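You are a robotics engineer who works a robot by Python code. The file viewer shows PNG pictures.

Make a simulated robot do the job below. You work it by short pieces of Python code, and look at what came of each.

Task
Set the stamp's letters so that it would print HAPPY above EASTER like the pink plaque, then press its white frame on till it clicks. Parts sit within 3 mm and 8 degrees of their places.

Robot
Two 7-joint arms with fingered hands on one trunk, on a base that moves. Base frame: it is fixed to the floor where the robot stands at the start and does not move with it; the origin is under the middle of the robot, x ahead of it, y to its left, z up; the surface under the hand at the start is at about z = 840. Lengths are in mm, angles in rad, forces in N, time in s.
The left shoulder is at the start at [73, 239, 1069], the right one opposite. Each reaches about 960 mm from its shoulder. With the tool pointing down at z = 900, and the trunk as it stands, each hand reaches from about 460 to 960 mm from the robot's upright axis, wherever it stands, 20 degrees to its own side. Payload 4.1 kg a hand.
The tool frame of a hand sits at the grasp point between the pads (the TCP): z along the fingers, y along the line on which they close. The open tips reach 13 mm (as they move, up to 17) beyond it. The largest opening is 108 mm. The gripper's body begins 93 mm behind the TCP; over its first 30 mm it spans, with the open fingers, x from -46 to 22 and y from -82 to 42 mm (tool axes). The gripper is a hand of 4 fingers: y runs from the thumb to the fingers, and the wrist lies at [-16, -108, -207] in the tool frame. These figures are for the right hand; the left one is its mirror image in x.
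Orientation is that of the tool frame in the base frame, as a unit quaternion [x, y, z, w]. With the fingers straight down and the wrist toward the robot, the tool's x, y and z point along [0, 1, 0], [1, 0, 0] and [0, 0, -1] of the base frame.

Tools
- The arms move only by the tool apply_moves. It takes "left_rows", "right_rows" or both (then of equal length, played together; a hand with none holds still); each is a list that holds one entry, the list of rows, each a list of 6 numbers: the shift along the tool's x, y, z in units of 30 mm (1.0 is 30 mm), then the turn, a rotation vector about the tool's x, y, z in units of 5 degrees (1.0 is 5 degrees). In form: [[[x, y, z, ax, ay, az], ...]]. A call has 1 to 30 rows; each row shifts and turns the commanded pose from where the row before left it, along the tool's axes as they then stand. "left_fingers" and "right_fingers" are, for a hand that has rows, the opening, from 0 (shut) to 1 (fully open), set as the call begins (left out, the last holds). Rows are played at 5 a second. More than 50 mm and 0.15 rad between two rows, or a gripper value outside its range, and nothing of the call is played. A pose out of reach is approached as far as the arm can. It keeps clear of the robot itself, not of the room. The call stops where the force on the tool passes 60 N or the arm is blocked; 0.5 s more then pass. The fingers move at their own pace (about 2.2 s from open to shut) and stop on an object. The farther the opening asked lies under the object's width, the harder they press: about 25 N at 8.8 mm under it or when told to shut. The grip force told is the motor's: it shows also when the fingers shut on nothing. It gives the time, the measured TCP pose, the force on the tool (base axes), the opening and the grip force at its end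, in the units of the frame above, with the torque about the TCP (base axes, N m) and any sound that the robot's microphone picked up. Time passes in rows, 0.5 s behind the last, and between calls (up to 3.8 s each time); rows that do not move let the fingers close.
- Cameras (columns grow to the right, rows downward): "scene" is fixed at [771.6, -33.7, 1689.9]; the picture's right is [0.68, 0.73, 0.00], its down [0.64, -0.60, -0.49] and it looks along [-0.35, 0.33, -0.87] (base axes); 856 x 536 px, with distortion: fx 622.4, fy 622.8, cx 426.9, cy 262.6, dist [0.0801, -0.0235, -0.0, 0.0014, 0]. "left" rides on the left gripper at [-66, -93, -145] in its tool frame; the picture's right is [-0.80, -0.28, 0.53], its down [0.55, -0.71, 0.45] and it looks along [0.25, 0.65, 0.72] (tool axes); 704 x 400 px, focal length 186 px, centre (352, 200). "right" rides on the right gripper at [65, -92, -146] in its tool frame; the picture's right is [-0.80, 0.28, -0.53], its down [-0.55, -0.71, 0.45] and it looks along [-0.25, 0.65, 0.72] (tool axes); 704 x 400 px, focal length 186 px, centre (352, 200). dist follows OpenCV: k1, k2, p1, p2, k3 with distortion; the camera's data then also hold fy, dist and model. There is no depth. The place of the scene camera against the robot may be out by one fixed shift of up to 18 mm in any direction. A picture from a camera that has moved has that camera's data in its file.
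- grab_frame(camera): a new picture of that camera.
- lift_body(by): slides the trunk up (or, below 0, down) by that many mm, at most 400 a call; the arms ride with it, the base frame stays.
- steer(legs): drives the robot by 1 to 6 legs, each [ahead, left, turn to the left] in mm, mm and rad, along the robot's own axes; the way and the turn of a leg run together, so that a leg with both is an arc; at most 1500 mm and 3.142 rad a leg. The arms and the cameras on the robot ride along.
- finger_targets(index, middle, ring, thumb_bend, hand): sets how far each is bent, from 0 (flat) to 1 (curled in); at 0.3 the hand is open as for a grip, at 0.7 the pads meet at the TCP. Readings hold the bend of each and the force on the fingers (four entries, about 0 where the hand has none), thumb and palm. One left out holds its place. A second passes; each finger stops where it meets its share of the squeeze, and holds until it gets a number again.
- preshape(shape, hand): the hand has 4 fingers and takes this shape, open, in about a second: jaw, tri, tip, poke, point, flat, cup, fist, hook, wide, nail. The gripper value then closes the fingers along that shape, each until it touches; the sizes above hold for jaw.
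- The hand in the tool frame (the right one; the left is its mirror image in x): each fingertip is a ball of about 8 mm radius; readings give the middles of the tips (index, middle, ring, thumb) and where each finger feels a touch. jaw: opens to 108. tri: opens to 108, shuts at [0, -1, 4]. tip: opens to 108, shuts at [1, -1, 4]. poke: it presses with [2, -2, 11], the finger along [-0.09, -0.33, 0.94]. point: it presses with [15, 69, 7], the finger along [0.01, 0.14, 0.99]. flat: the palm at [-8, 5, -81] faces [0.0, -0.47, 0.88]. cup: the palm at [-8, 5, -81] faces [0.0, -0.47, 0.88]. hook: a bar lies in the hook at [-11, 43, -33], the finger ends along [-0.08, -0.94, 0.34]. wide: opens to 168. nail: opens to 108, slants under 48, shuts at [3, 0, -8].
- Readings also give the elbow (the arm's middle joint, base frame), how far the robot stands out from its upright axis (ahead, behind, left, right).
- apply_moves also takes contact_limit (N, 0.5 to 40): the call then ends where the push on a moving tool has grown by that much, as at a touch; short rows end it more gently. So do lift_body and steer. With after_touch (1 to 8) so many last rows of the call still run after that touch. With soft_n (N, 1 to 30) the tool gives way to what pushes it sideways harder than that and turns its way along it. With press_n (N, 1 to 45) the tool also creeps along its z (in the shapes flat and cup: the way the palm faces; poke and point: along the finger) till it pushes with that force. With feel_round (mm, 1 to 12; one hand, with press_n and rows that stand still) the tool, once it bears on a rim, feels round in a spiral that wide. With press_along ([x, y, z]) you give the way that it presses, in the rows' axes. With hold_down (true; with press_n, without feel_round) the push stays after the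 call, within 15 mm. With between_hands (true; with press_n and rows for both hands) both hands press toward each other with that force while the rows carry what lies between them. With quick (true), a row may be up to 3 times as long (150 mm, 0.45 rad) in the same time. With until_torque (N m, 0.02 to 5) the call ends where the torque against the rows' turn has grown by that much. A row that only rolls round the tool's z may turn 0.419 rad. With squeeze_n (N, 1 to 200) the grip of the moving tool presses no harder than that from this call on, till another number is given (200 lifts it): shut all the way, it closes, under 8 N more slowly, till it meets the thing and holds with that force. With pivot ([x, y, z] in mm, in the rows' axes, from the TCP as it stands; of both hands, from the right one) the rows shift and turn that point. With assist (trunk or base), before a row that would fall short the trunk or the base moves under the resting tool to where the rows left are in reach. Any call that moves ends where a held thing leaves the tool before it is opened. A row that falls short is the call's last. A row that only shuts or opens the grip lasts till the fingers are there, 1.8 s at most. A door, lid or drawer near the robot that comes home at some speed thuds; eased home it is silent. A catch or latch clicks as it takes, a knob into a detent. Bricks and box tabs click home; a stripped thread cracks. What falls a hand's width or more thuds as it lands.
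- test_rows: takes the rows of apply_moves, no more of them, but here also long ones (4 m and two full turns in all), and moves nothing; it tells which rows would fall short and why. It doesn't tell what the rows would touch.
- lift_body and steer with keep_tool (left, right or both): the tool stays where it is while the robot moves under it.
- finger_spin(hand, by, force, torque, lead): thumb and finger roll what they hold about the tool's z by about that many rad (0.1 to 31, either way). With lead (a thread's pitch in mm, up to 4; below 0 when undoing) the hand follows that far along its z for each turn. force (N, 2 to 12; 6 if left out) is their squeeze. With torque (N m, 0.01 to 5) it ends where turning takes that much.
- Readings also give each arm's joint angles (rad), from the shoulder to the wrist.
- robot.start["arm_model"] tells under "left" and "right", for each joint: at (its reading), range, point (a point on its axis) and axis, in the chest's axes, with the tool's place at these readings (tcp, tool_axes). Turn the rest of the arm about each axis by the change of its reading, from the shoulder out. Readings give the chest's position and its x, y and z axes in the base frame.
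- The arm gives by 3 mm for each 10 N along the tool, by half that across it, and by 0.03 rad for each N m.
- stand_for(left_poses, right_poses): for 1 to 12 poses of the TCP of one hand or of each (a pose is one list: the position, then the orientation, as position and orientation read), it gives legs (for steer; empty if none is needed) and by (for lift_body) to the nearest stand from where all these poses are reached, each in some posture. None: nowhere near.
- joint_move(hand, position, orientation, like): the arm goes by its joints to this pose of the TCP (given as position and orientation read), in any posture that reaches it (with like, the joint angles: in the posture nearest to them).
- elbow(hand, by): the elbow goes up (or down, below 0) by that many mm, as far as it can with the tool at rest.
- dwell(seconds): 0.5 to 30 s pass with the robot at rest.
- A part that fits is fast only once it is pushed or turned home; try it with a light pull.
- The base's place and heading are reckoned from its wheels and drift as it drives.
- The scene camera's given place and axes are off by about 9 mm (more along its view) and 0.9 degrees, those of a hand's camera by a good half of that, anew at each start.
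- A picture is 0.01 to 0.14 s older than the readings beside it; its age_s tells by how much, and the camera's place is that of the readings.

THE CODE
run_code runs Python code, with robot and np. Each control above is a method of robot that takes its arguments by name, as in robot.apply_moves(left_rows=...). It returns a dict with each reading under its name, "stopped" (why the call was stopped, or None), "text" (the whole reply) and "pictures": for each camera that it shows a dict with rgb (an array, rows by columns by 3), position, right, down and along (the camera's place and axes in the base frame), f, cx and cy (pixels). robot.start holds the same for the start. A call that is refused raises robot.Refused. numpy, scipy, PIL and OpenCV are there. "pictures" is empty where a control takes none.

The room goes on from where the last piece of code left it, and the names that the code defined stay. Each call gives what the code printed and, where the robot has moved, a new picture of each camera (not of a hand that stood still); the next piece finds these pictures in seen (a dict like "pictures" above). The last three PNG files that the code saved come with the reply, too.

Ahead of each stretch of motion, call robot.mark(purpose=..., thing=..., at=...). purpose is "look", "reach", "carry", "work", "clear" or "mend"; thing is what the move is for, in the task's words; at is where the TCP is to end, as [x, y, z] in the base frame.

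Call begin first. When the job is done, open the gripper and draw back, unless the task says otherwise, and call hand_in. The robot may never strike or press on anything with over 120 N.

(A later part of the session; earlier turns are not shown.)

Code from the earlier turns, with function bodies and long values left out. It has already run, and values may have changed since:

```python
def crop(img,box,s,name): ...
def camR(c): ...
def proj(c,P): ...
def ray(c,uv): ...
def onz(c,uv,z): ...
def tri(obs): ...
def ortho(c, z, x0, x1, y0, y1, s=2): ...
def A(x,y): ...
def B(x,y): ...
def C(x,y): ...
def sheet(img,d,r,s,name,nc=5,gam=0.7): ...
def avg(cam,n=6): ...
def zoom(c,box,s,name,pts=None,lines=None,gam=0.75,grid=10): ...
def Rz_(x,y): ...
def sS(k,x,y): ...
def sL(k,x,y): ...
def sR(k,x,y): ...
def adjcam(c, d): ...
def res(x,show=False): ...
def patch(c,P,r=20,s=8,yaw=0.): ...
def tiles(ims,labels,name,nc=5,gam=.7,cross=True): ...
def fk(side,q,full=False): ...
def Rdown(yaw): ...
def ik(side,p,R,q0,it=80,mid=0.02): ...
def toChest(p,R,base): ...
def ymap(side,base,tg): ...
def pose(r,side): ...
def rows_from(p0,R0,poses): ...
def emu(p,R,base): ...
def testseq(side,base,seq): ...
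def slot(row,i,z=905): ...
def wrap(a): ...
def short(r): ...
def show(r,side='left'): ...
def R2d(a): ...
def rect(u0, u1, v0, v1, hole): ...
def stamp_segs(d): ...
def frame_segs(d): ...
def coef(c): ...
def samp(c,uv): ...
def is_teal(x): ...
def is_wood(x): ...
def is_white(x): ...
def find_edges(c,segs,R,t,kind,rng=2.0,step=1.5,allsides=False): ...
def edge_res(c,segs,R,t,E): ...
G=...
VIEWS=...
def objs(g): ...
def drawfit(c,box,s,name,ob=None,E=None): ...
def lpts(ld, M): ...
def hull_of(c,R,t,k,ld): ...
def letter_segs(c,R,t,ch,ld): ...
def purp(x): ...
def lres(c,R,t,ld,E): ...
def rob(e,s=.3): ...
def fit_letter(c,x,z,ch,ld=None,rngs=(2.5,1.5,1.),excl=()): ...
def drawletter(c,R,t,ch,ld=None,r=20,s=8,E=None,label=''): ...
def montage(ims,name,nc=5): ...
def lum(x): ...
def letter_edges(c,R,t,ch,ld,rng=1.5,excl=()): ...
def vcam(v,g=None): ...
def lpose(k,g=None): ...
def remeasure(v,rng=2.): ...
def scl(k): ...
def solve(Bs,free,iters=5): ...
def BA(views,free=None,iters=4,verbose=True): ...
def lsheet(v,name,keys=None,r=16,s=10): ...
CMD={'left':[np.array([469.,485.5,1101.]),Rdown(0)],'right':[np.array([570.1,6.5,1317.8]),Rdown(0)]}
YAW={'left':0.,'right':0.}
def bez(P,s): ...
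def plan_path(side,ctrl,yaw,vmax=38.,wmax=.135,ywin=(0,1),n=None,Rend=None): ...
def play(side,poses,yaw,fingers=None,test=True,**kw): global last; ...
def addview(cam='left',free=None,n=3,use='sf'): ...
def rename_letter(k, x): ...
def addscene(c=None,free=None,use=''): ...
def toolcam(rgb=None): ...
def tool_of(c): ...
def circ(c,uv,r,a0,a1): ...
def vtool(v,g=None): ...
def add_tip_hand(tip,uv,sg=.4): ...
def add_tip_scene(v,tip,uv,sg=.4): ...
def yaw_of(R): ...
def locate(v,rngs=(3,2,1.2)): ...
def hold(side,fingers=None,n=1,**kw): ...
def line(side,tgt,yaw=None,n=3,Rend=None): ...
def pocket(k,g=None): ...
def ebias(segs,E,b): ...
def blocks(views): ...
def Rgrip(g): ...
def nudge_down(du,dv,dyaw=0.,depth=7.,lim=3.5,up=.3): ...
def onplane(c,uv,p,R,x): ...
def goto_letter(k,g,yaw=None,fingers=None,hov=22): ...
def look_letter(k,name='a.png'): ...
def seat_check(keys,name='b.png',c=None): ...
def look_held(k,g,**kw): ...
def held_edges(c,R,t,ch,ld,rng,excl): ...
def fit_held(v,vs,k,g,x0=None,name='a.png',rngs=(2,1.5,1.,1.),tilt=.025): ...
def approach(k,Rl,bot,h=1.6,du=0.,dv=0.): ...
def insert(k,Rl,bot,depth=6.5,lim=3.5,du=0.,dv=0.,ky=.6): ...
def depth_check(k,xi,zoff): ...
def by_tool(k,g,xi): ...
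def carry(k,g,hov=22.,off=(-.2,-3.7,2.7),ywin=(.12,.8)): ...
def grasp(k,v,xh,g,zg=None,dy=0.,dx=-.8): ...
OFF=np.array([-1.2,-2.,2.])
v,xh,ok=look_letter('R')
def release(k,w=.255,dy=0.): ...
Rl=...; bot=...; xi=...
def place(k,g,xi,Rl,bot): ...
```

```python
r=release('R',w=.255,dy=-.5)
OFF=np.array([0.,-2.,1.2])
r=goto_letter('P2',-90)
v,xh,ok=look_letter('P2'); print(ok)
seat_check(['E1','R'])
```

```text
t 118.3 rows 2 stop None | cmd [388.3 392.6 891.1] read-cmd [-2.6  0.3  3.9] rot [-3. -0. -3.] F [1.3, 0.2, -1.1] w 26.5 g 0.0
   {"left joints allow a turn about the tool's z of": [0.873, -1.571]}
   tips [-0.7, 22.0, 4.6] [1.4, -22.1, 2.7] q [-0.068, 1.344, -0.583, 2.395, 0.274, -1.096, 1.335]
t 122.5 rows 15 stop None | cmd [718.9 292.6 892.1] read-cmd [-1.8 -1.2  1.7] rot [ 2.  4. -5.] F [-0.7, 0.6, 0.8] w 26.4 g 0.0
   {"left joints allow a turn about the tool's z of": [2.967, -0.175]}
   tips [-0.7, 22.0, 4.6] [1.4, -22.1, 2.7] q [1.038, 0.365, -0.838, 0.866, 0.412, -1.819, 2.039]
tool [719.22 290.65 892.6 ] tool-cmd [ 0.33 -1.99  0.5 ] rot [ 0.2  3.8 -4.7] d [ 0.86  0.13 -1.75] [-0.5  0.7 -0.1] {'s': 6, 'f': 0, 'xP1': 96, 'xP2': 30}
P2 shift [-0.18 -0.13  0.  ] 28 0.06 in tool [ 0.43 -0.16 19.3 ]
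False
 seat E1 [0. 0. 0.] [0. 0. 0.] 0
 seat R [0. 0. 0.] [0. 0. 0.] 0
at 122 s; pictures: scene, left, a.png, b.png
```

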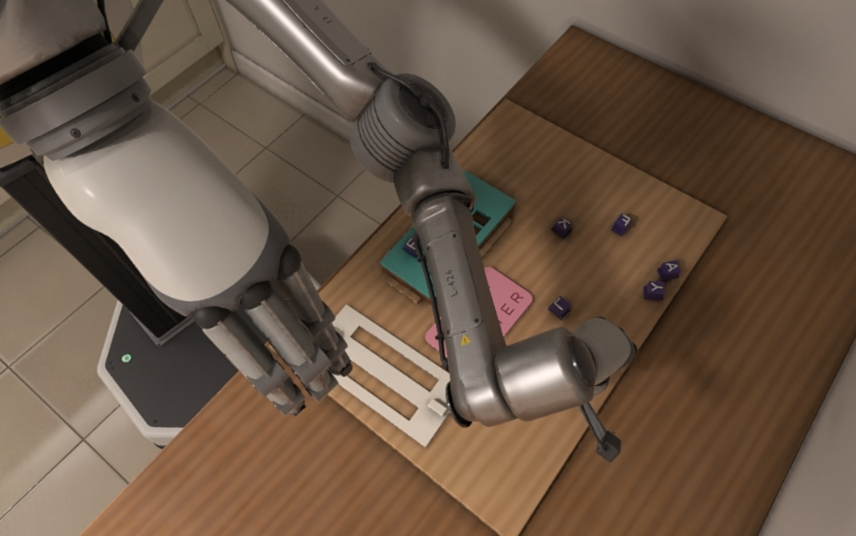

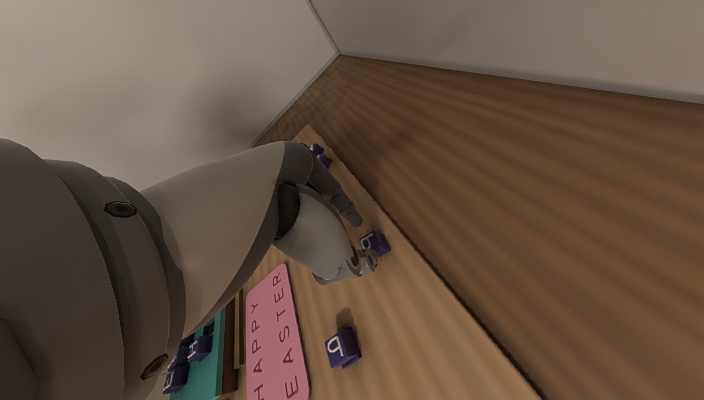

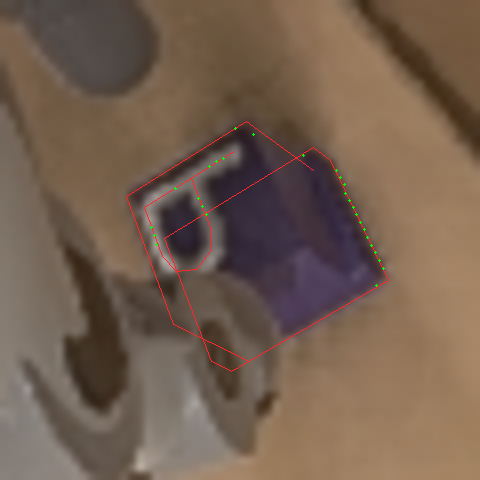

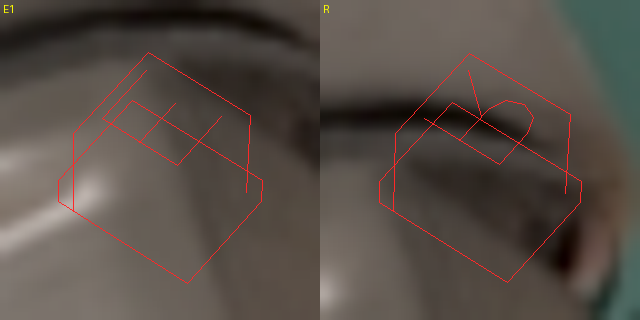

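```python
if grasp('P2',v,xh,-90,dx=-.2):
    r=carry('P2',-90,off=(-.5,-2.5,2.2),ywin=(.08,.9)); xi,Rl,bot=look_held('P2',-90)
    seat_check(['H','E2','A2','S','T','E1','R'],c=vcam(VIEWS[-1]))
```

```text
t 123.7 rows 3 stop None | cmd [718.2 292.5 870.8] read-cmd [-3.7 -1.4  0.2] rot [0. 6. 2.] F [-0.5, -0.9, 0.6] w 26.4 g 0.0
   {"left joints allow a turn about the tool's z of": [2.793, -0.175]}
   tips [-0.7, 22.0, 4.6] [1.4, -22.1, 2.7] q [1.028, 0.34, -0.85, 0.81, 0.407, -1.773, 2.051]
t 125.0 rows 1 stop None | cmd [718.2 292.5 870.8] read-cmd [-3.8 -1.1  0.5] rot [-2.  4.  0.] F [0.2, 0.2, 0.1] w 16.0 g 7.9
   {"left joints allow a turn about the tool's z of": [2.793, -0.175]}
   tips [-1.1, 14.5, 3.9] [1.4, -16.4, 3.0] q [1.028, 0.34, -0.85, 0.812, 0.407, -1.775, 2.051]
[7.3, 0.0, 0.0, 0.1, 7.3, 0.0]
t 131.3 rows 26 stop None | cmd [444.1 337.2 915.8] read-cmd [-2.9  0.5  3. ] rot [-2.  2.  2.] F [0.3, 0.1, -0.4] w 15.9 g 7.4
   {"left joints allow a turn about the tool's z of": [2.793, -2.967]}
   tips [-1.1, 14.5, 3.9] [1.4, -16.4, 3.0] q [0.586, 1.401, -0.822, 2.044, 1.852, -0.909, -0.878]
tool [443.28 335.39 918.24] tool-cmd [-0.81 -1.85  2.46] rot [-2.4  1.2  0.1] d [-1.91 -0.75  1.41] [ 0.  -0.6  1.2] {'s': 213, 'f': 110, 'xL': 52}
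in tool [-1.57 -0.5  -2.09] [ 0.4 -0.6  1. ] +- [0.39 0.48 0.73] [1.1 1.1 1.3] [38, 2]
foot - pocket (u,v,z) [-1.71  0.28 21.42] rot [ 0.2  0.6 -1. ]
 seat H [-0.03  0.03  0.9 ] [-0.1  0.1 -0.4] 33
 seat E2 [0.28 0.26 0.14] [-0.  -0.  -0.3] 24
 seat A2 [0.04 0.06 0.3 ] [ 0.1 -0.1  0.7] 26
 seat S [ 0.45  0.36 -0.09] [ 0.  -0.   0.9] 22
 seat T [ 0.13  0.09 -0.26] [ 0.  -0.   0.2] 7
 seat E1 [0. 0. 0.] [0. 0. 0.] 0
 seat R [0. 0. 0.] [0. 0. 0.] 0
at 131 s; pictures: scene, left, a.png, b.png
```

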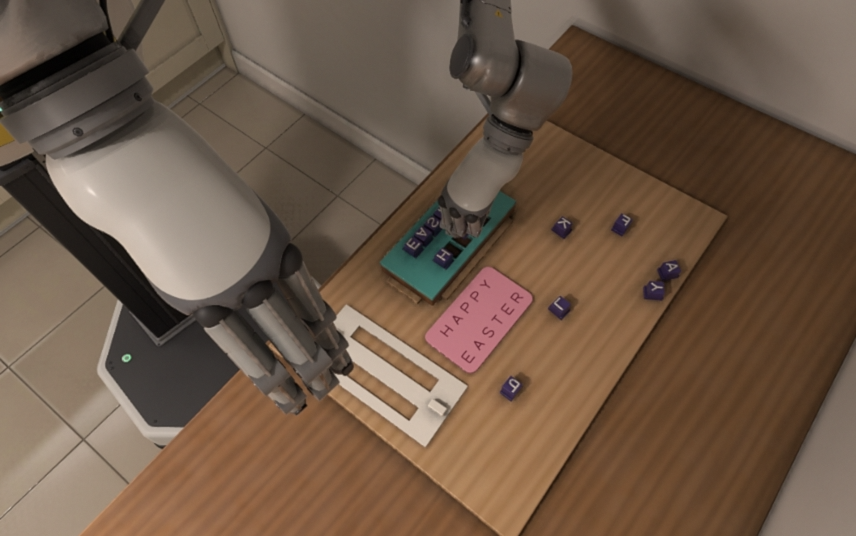

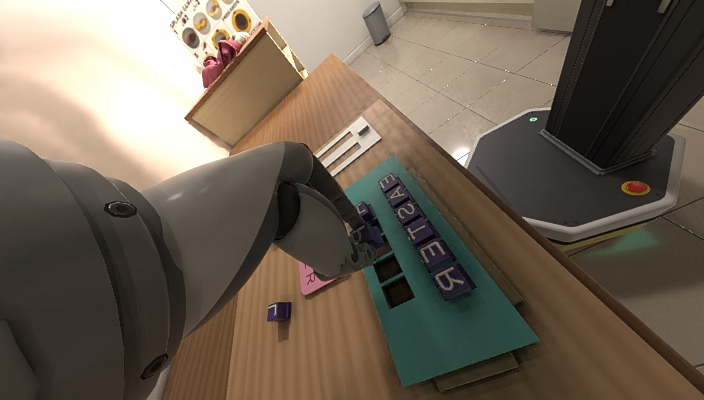

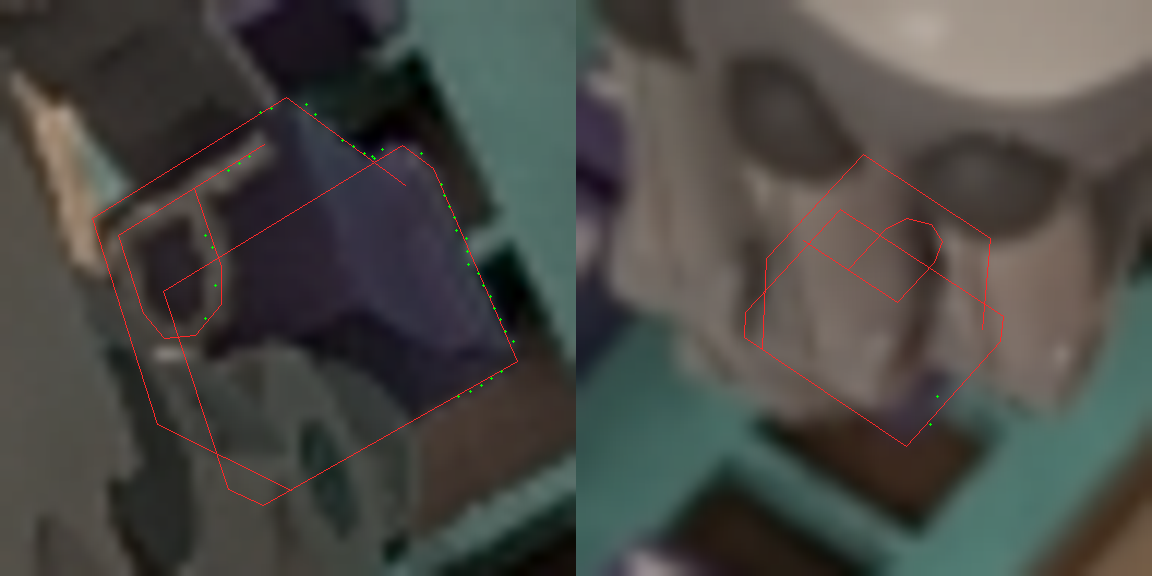

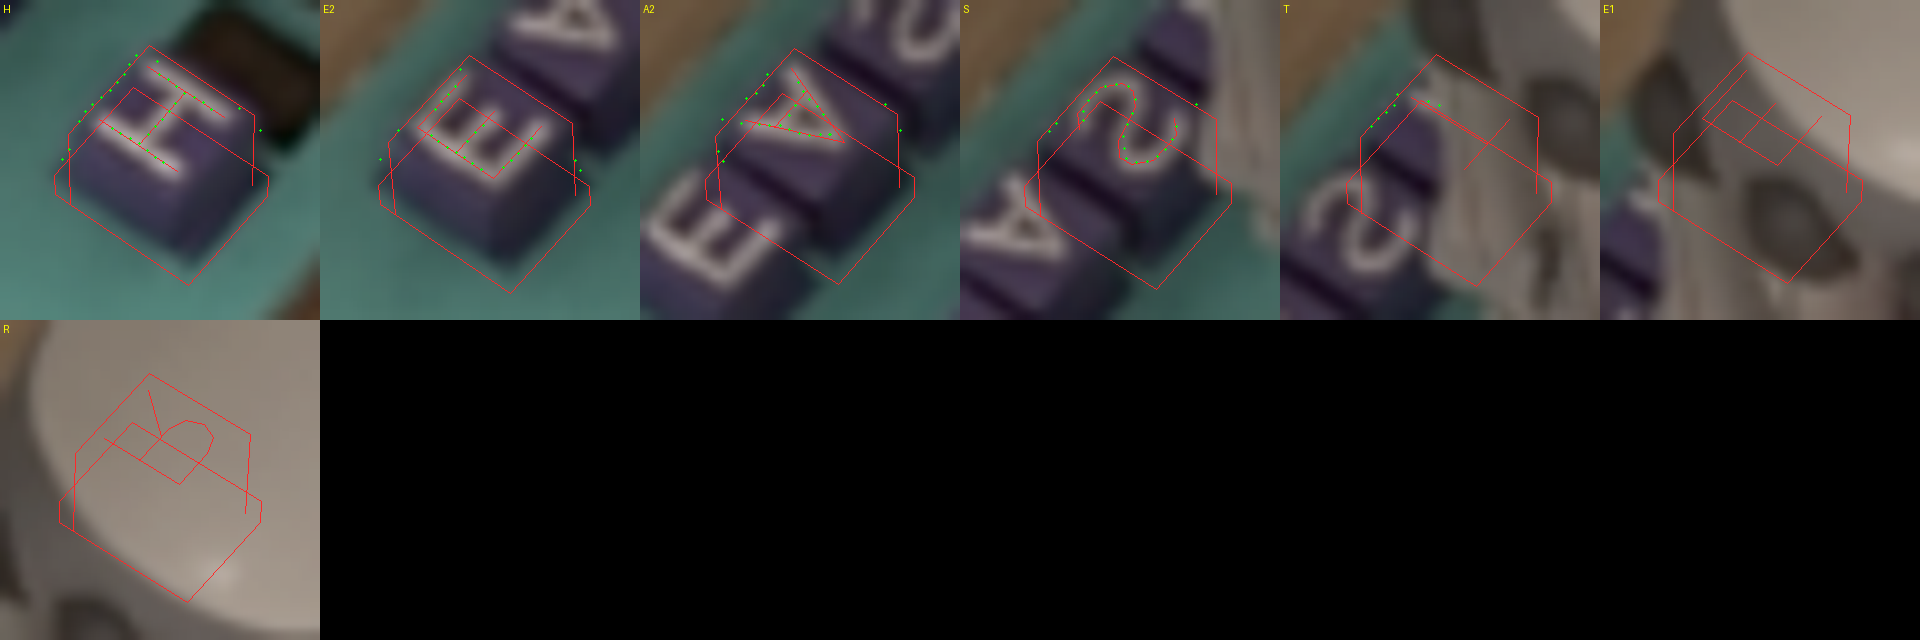

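```python
d=place('P2',-90,xi,Rl,bot)
```

```text
t 132.3 rows 3 stop None | cmd [445.8 337.2 896.4] read-cmd [-1.6  0.4  3. ] rot [-4.  2. -4.] F [0.7, -0.2, 0.3] w 15.1 g 8.2
   {"left joints allow a turn about the tool's z of": [2.793, -2.967]}
   tips [-0.3, 14.0, 4.7] [1.4, -16.4, 3.0] q [0.571, 1.37, -0.838, 2.016, 1.822, -0.894, -0.885]
tool [445.85 334.62 899.31] tool-cmd [ 0.03 -2.59  2.95] rot [-3.8  1.9 -5.7] d [-1.98  0.27  0.25] [-1.5 -0.8  0.8] {'s': 195, 'f': 116, 'xL': 57}
by tool: foot - pocket [ 0.7  -0.89  2.49] rot [ 0.2  0.7 -0.5]
in tool [-1.54 -0.19 -2.52] [ 0.  -0.8  0.6] +- [0.36 0.52 0.78] [1.1 0.9 1.3] [33, 0]
foot - pocket (u,v,z) [ 0.63 -1.32  2.92] rot [-0.2  1.  -0.1]
t 133.8 rows 6 stop None | cmd [445.  338.2 888.3] read-cmd [-0.9 -1.3  4.8] rot [-2.  4. -4.] F [-0.1, -1.1, 0.2] w 15.0 g 7.6
   {"left joints allow a turn about the tool's z of": [2.793, -2.967]}
   tips [-0.3, 14.0, 4.7] [1.4, -16.4, 3.0] q [0.56, 1.365, -0.841, 2.009, 1.815, -0.883, -0.887]
tool [445.08 336.3  892.52] tool-cmd [ 0.07 -1.91  4.27] rot [-5.1  2.7 -2.4] d [-1.6   0.1   0.54] [-0.4 -0.3  1.1] {'s': 181, 'f': 118, 'xL': 57}
foot by tool [ 0.12  0.62 -4.08]
at 134 s; pictures: scene, left, b.png, a.png
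```

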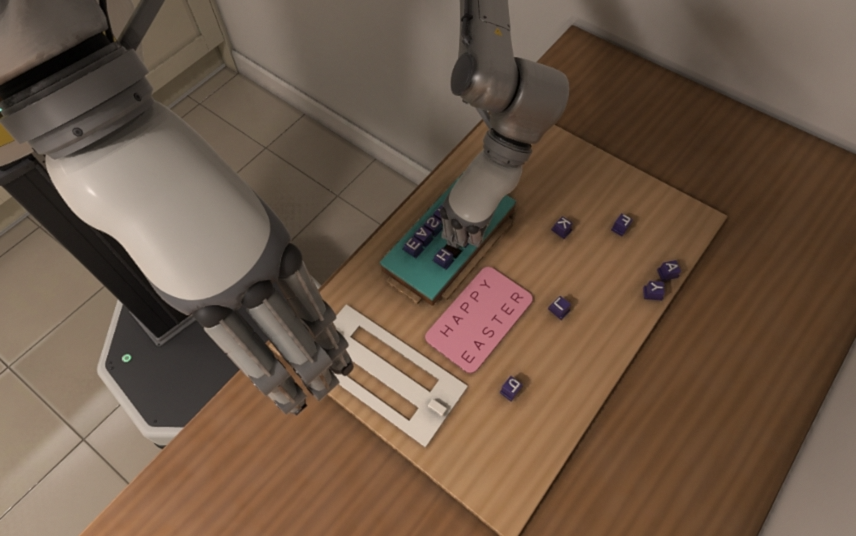

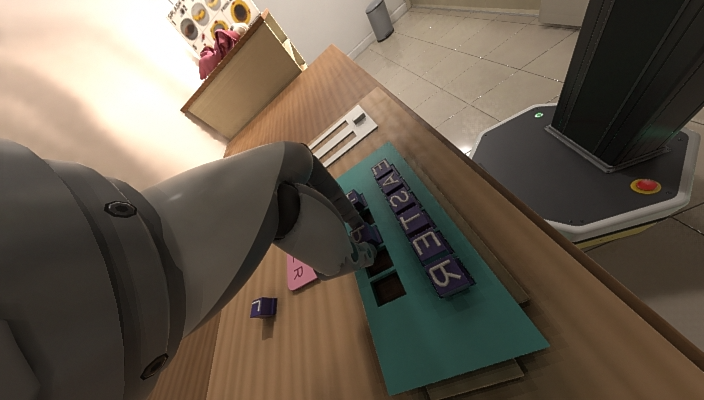

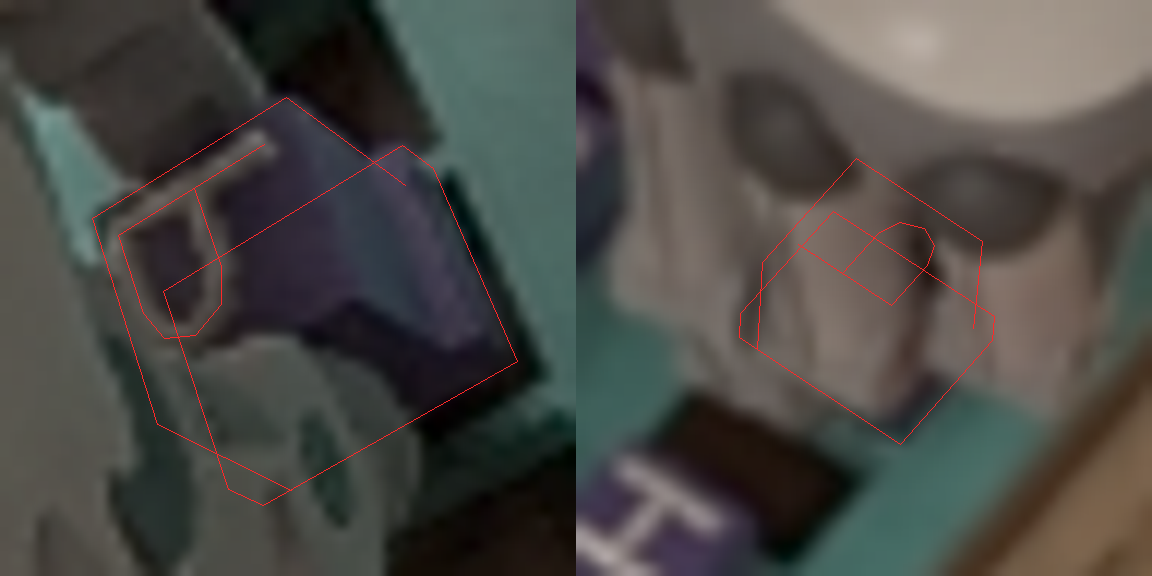

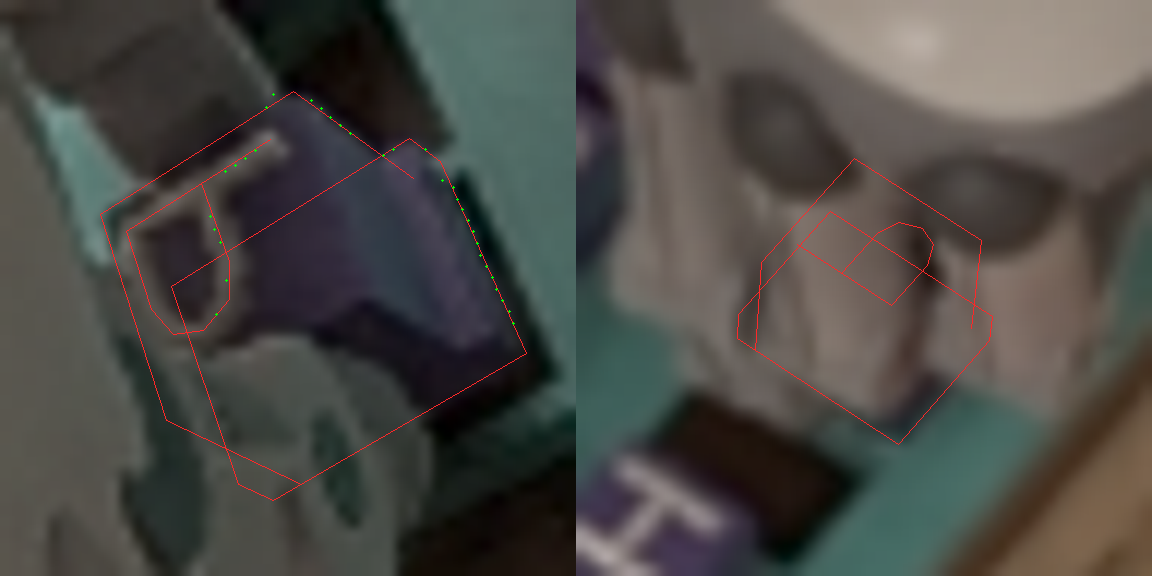

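```python
xY=G['xY']; pk=pocket('Y'); y1=xY[2]+np.pi/2; y1=np.radians(wrap(np.degrees(y1))); y2=G['sp'][3]+np.pi/2
seq=[(CMD['left'][0]+[0,0,50],CMD['left'][1]),(np.r_[xY[:2],920],Rdown(y1)),(np.r_[xY[:2],870],Rdown(y1)),(np.r_[xY[:2],930],Rdown(y1))]
seq+=[(np.r_[xY[:2]+(pk[:2]-xY[:2])*s,945],Rdown(y1+(y2-y1)*s)) for s in(.25,.5,.75,1)]+[(np.r_[pk[:2],888],Rdown(y2))]
t=robot.test_rows(left_rows=[rows_from(*CMD['left'],seq)]); print(short(t))
r=release('P2',w=.245,dy=-.8)
OFF=np.array([-.5,-2.,1.5])
r=goto_letter('Y',90)
v,xh,ok=look_letter('Y'); print(ok)
seat_check(['H','P2','T','E1','R'])
```

```text
every row is in reach
t 135.5 rows 2 stop None | cmd [444.9 339.  889.3] read-cmd [-0.7 -2.3  3.4] rot [-2.  2. -4.] F [-0.4, -0.2, -0.1] w 27.0 g 0.0
   {"left joints allow a turn about the tool's z of": [2.793, -2.967]}
   tips [-0.3, 22.0, 4.7] [0.8, -22.6, 3.7] q [0.56, 1.363, -0.841, 2.009, 1.813, -0.883, -0.887]
t 139.1 rows 12 stop None | cmd [695.7 481.9 891.8] read-cmd [-2.9 -1.4  2. ] rot [2. 1. 1.] F [0.9, 0.6, -0.8] w 26.8 g 0.0
   {"left joints allow a turn about the tool's z of": [0.0, -2.793]}
   tips [-0.3, 22.0, 4.7] [0.8, -22.6, 3.7] q [0.962, 0.913, -0.787, 0.784, 1.805, -1.11, -1.049]
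tool [695.18 480.2  894.39] tool-cmd [-0.56 -1.65  2.59] rot [ 0.7  2.  -0.7] d [-0.5  -0.54  2.2 ] [-1.9  0.   1. ] {'s': 0, 'f': 27, 'xP1': 54, 'xK': 178, 'xA1': 67, 'xL': 66, 'xF': 126, 'xY': 59}
Y shift [-0.01 -0.08  0.  ] 60 0.08 in tool [-0.22  0.39 21.08]
True
 seat H [0.01 0.05 0.93] [-0.1  0.1 -0.5] 34
 seat P2 [0.32 0.23 0.54] [ 0.   0.1 -1.2] 29
 seat T [0.35 0.29 0.37] [ 0.2 -0.2 -0.3] 27
 seat E1 [ 0.36  0.25 -0.05] [0.  0.1 0.2] 18
 seat R [ 0.23  0.16 -0.03] [ 0.  -0.   0.2] 25
at 139 s; pictures: scene, left, a.png, b.png
```

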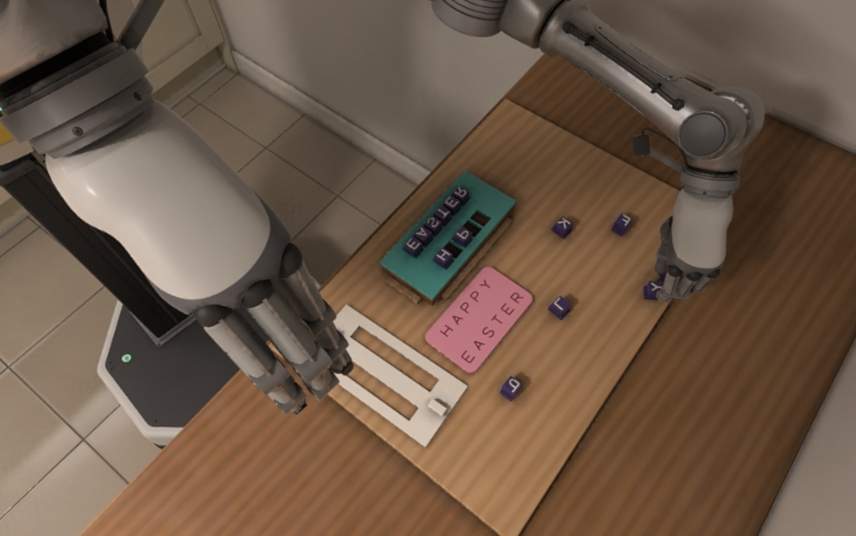

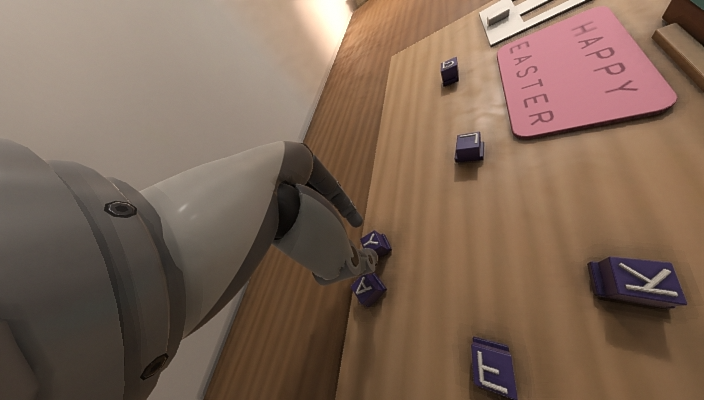

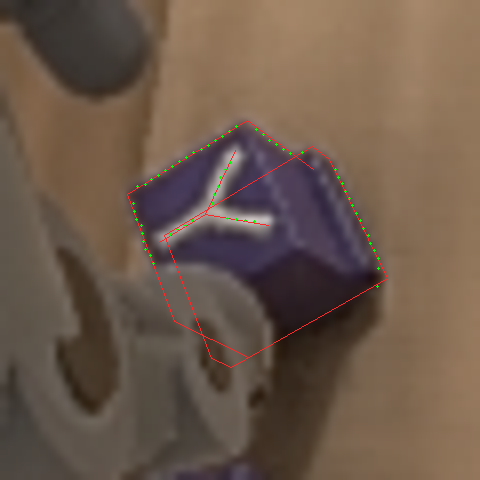

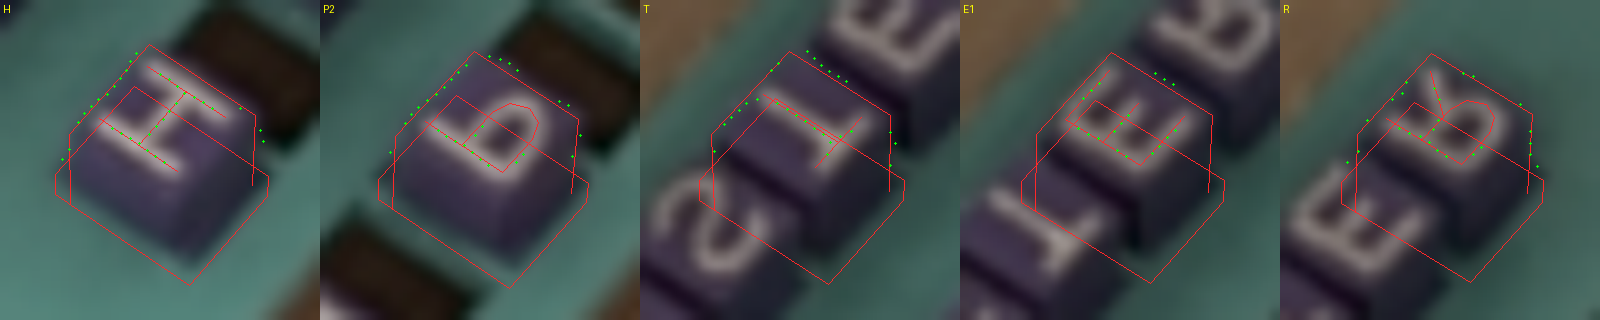

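```python
if grasp('Y',v,xh,90,dx=-.2):
    r=carry('Y',90,off=(-.5,-2.8,2.2),ywin=(.12,.9)); xi,Rl,bot=look_held('Y',90)
```

```text
t 140.5 rows 3 stop None | cmd [695.9 481.6 868.7] read-cmd [-3.1 -1.9  3.4] rot [-3.  1. -0.] F [0.1, 0.6, 0.0] w 26.8 g 0.0
   {"left joints allow a turn about the tool's z of": [0.0, -0.524]}
   tips [-0.3, 22.0, 4.7] [0.8, -22.6, 3.7] q [0.963, 0.86, -0.771, 0.688, 1.799, -1.108, -1.115]
t 141.8 rows 1 stop None | cmd [695.9 481.6 868.7] read-cmd [-3.1 -1.6  3.2] rot [-3.  1. -0.] F [0.3, 0.5, -0.6] w 16.2 g 8.4
   {"left joints allow a turn about the tool's z of": [0.0, -0.524]}
   tips [-0.9, 13.7, 3.7] [0.1, -17.3, 3.4] q [0.965, 0.859, -0.771, 0.684, 1.799, -1.108, -1.119]
[6.9, 0.0, 0.1, 0.0, 6.9, 0.0]
t 147.5 rows 23 stop None | cmd [436.3 386.6 915.8] read-cmd [-3.4 -0.8  3.7] rot [-4.  6. -0.] F [0.2, -0.1, 0.0] w 15.0 g 8.5
   {"left joints allow a turn about the tool's z of": [2.443, 0.0]}
   tips [-0.9, 13.7, 3.7] [0.4, -16.8, 2.6] q [0.929, 1.201, -1.3, 2.231, 1.1, -1.96, 2.964]
tool [435.11 383.7  917.86] tool-cmd [-1.23 -2.94  2.08] rot [-5.   3.4 -1.3] d [-0.13  0.2  -1.42] [-0.1  0.8  0.1] {'s': 134, 'f': 0, 'xK': 50, 'xA1': 87, 'xL': 156, 'xF': 46}
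in tool [-0.89 -0.92 -2.3 ] [0.8 0.  0.7] +- [0.34 0.47 0.77] [0.9 0.9 1.1] [48, 0]
foot - pocket (u,v,z) [-0.24 -0.33 21.25] rot [-1.   0.3 -0.7]
at 147 s; pictures: scene, left, a.png
```

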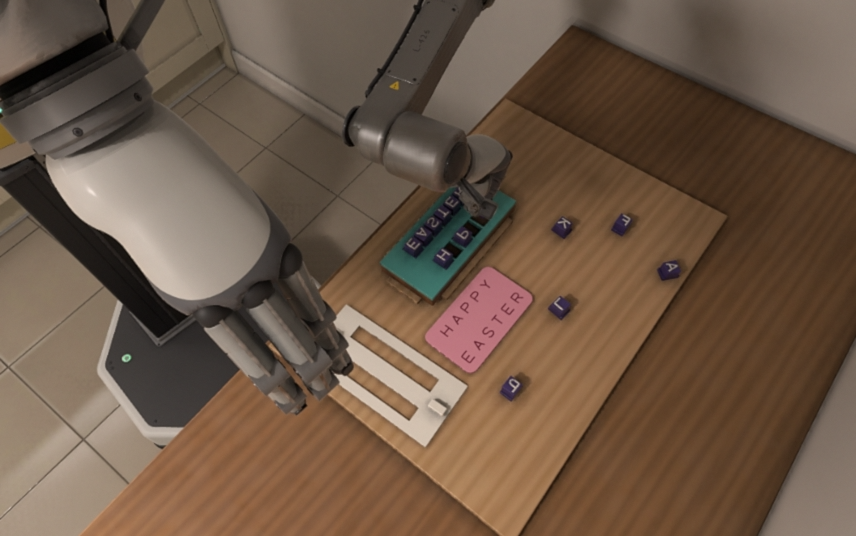

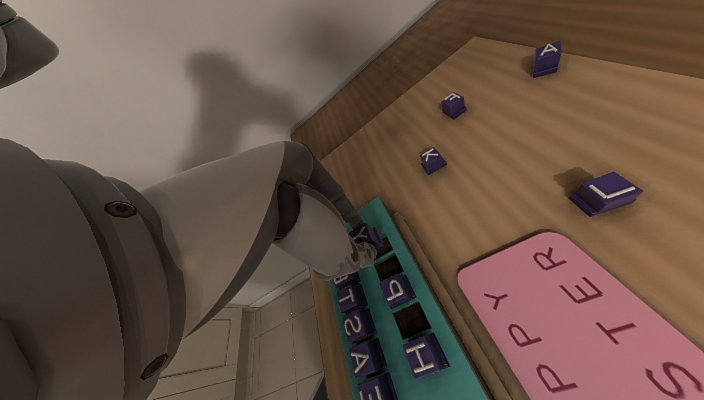

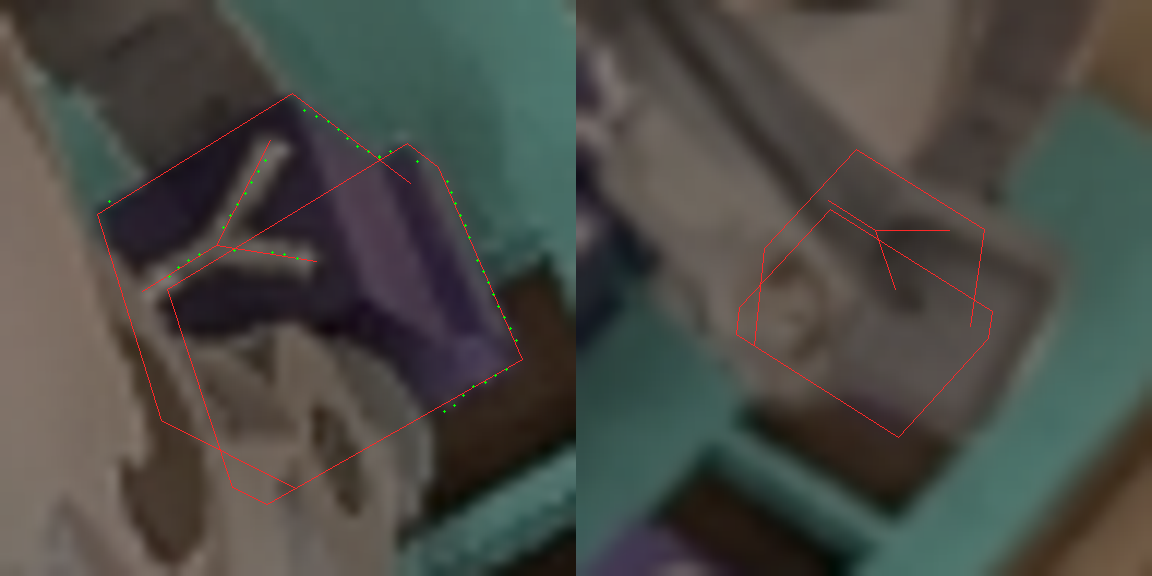

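```python
p0,R0=CMD['left']
t=robot.test_rows(left_rows=[rows_from(p0,R0,[(p0-[0,0,14],R2d(.01)@R0),(p0-[0,0,28],R2d(.012)@R0)])]); print(short(t))
if 'every row' in t['text']: d=place('Y',90,xi,Rl,bot)
```

```text
every row is in reach
t 148.5 rows 3 stop None | cmd [436.5 387.  896.5] read-cmd [-4.5  0.2  2.6] rot [-0.  2. -1.] F [-0.5, -0.1, -0.1] w 15.0 g 8.6
   {"left joints allow a turn about the tool's z of": [6.283, 0.0]}
   tips [-0.9, 13.7, 3.7] [0.4, -16.8, 2.6] q [0.902, 1.178, -1.318, 2.203, 1.058, -1.943, 2.972]
tool [434.73 384.96 898.68] tool-cmd [-1.79 -2.04  2.15] rot [ 0.   0.1 -3.4] d [0.2  0.97 0.41] [-1.3  0.1  0. ] {'s': 102, 'f': 0, 'xK': 56, 'xA1': 100, 'xL': 175, 'xF': 57}
by tool: foot - pocket [-0.35  1.06  2.07] rot [-0.8  0.  -0.3]
in tool [-0.88 -0.86 -2.23] [0.5 0.5 0.9] +- [0.35 0.47 0.76] [0.9 0.8 1.1] [46, 0]
foot - pocket (u,v,z) [-0.54  1.23  2.  ] rot [-0.5  0.5 -0.5]
t 150.0 rows 6 stop stopped in row 5 (left hand): the force on the tool changed by as much as was asked; the commanded pose now lies on the row's line, as far along as the tool got | cmd [437.1 385.9 889.1] read-cmd [-2.8  0.3  6.1] rot [ 0.  0. -3.] F [0.0, 0.5, 0.0] w 14.9 g 7.6
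   {"left joints allow a turn about the tool's z of": [6.283, 0.0], 'stopped in row 5 (left hand)': "the force on the tool changed by as much as was asked; the commanded pose now lies on the row's line, as far along as the tool got"}
   tips [-1.3, 14.0, 4.9] [0.4, -16.8, 2.6] q [0.899, 1.169, -1.321, 2.192, 1.051, -1.941, 2.972]
tool [436.45 383.51 895.14] tool-cmd [-0.67 -2.41 -0.06] rot [ 0.5 -0.5 -6. ] d [ 1.2   0.74 -1.12] [0.1 1.8 0.4] {'s': 85, 'f': 0, 'xK': 58, 'xA1': 99, 'xL': 185, 'xF': 59}
foot by tool [ 1.06 -0.53 -1.51]
at 150 s; pictures: scene, left, b.png, a.png
```

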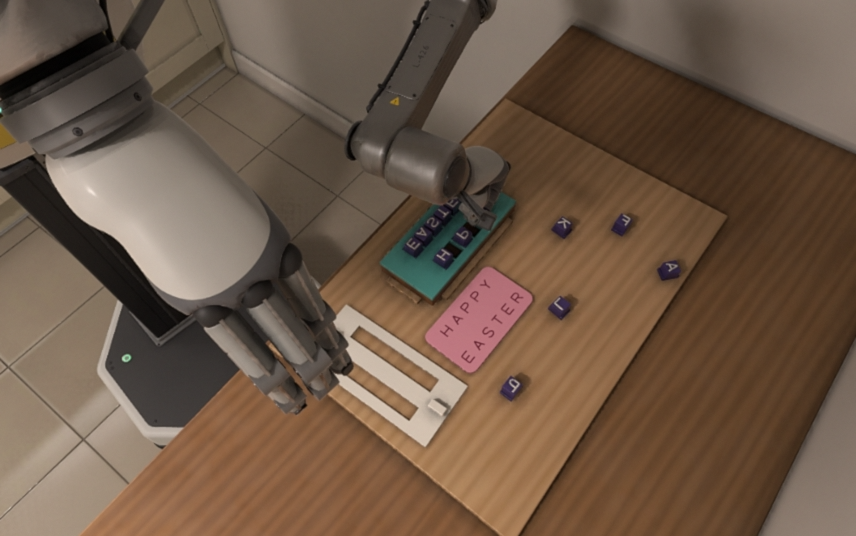

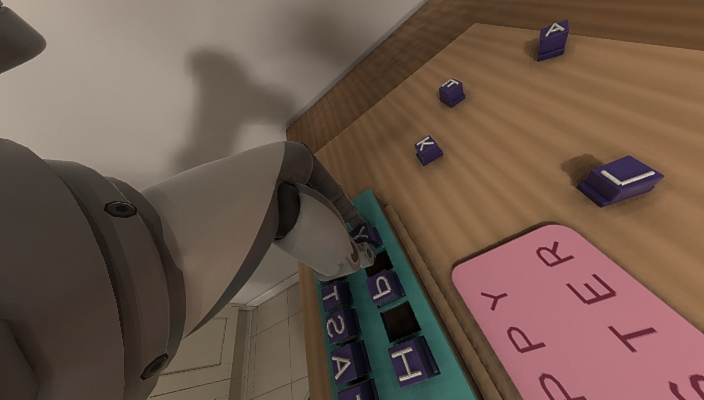

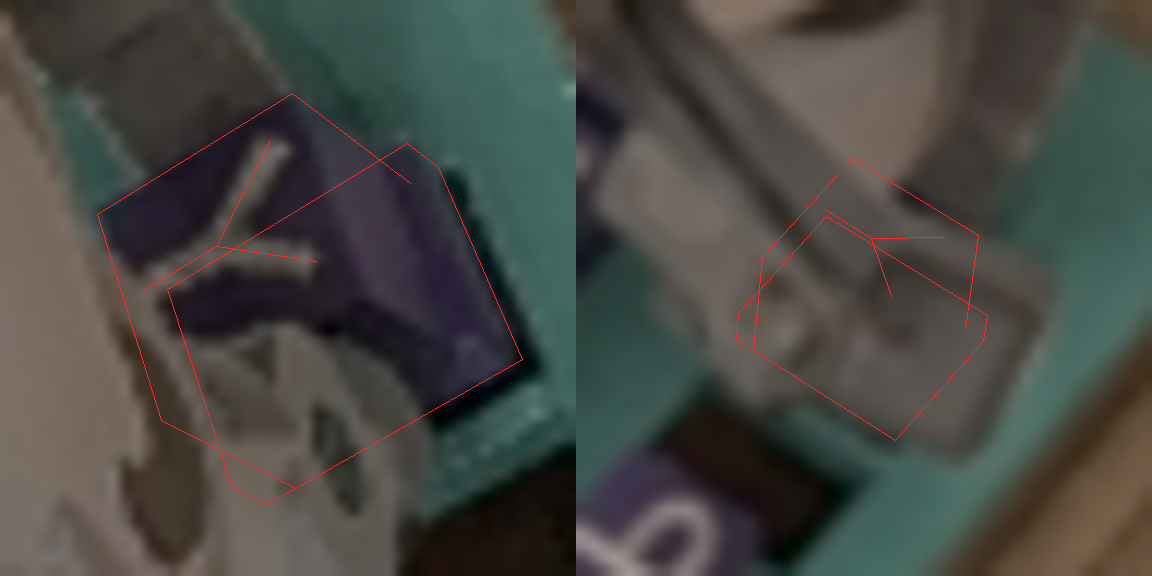

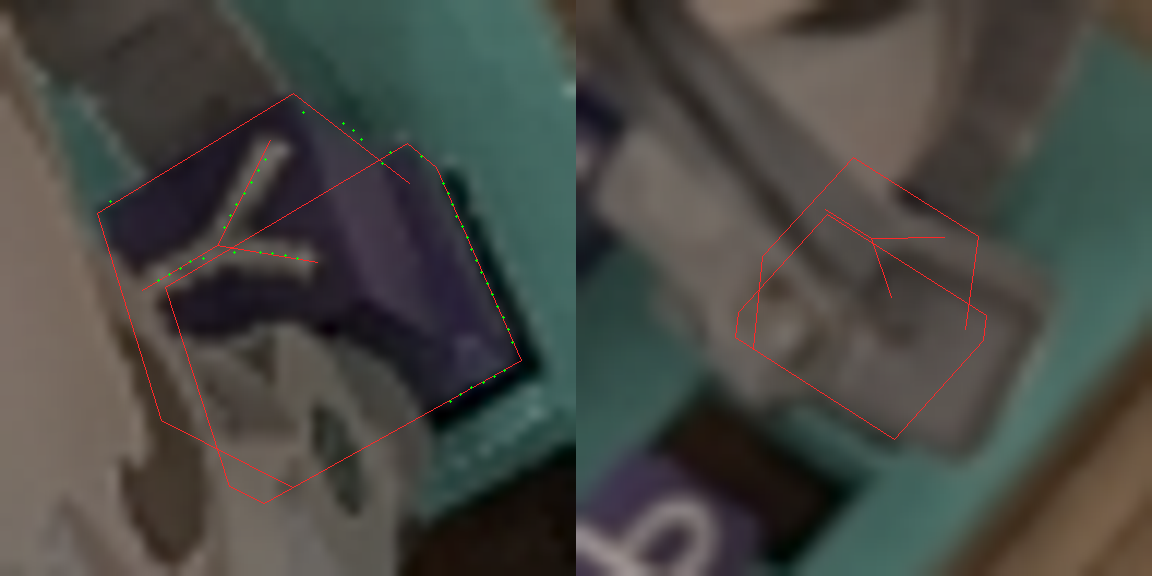

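```python
v=VIEWS[-1]; c=vcam(v)
xi3,Rl3,bot3=fit_held(v,None,'Y',90,x0=xi,rngs=(2,1.5,1,1),tilt=.1)
montage([zoom(c,(340,215,395,270),14,None,gam=.55,grid=0),drawfit(c,(340,215,395,270),14,None)],'b.png',2)
```

```text
in tool [-0.77 -0.63 -2.14] [-0.9  2.  -0.5] +- [0.43 0.5  0.79] [1.8 1.1 1.4] [33]
foot - pocket (u,v,z) [ 0.3   0.3  -1.62] rot [0.9 2.  0.9]
at 150 s; pictures: a.png, b.png
```

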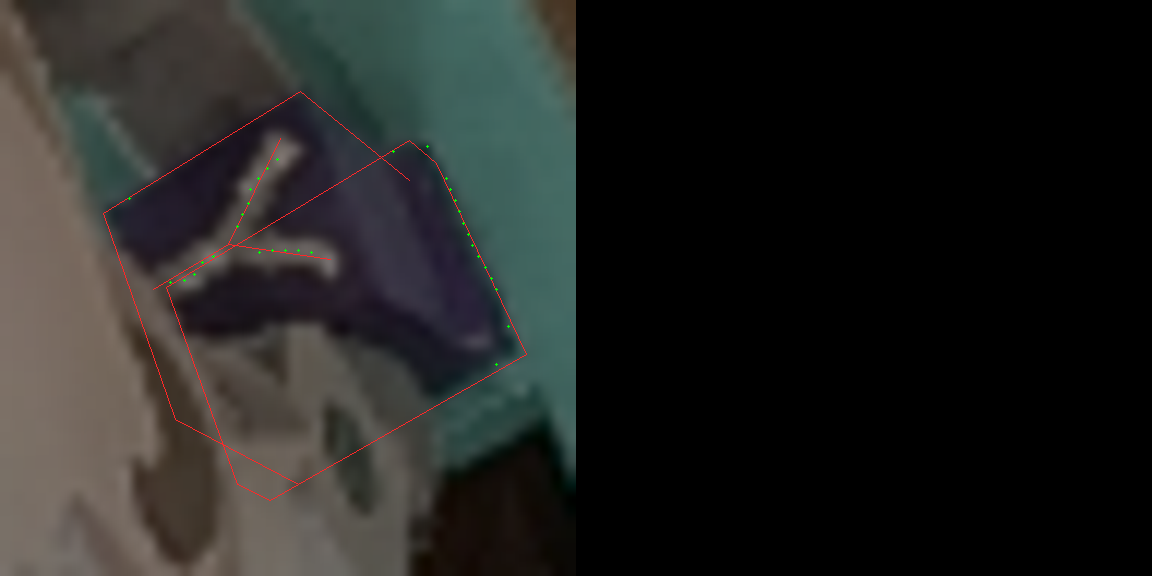

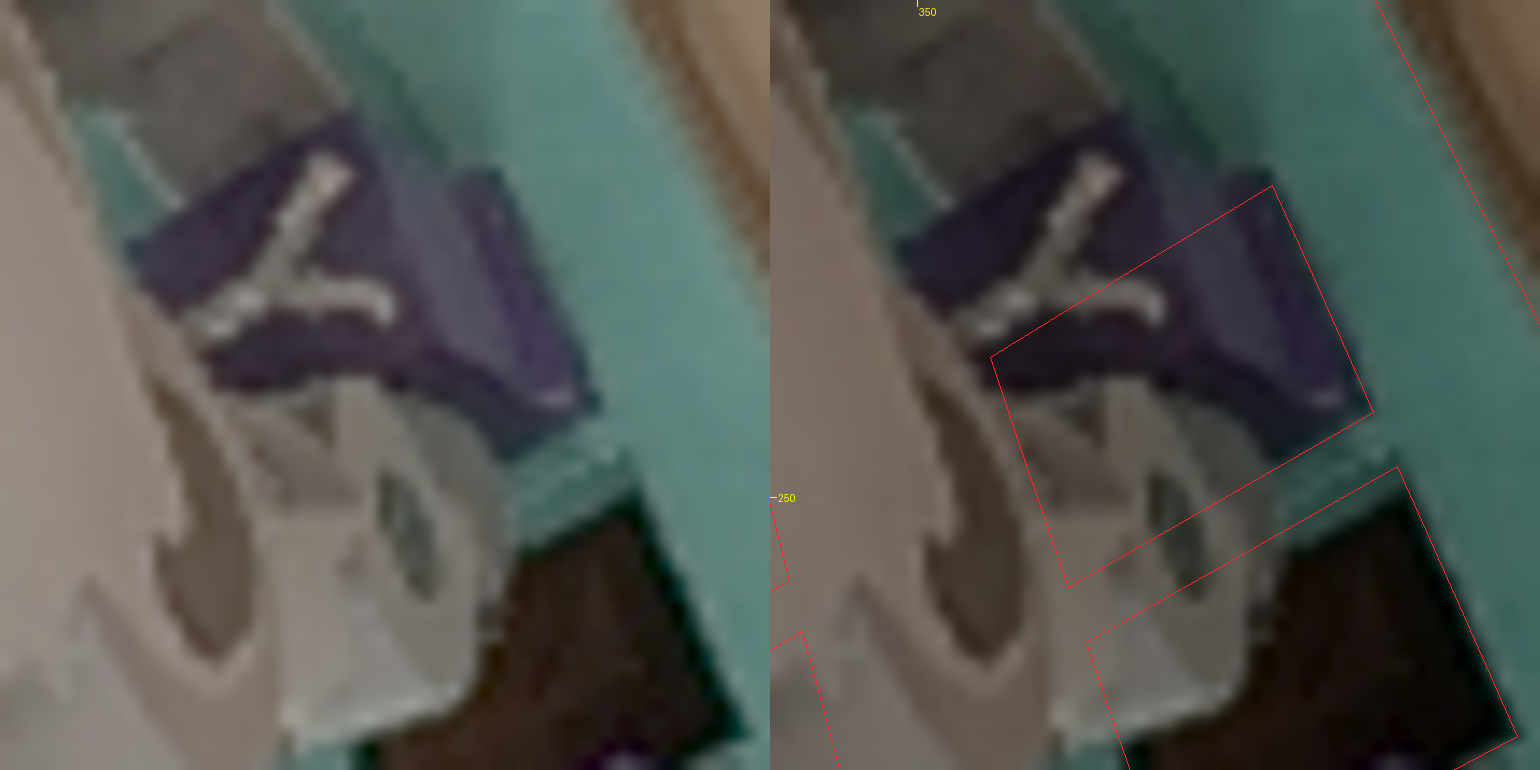

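```python
zoff=vtool(v)[0][2]-CMD['left'][0][2]
r=nudge_down(-.9,.4,depth=4.2,up=-.2)
v,d=depth_check('Y',xi,zoff)
```

```text
t 151.3 rows 4 stop None | cmd [436.2 386.2 888.8] read-cmd [-2.3 -2.5  3.4] rot [ 0.  0. -3.] F [0.5, 0.1, -0.4] w 14.9 g 8.8
   {"left joints allow a turn about the tool's z of": [6.283, 0.0]}
   tips [-1.3, 14.0, 4.9] [0.4, -16.8, 2.6] q [0.894, 1.166, -1.325, 2.189, 1.044, -1.937, 2.974]
tool [435.89 383.36 891.62] tool-cmd [-0.29 -2.83  2.83] rot [ 0.8 -0.9 -5.9] d [-0.05  0.08  0.23] [ 0.5  0.8 -0.9] {'s': 92, 'f': 0, 'xK': 59, 'xA1': 102, 'xL': 175, 'xF': 55}
foot by tool [ 0.59 -0.67 -4.99]
at 151 s; pictures: scene, left
```

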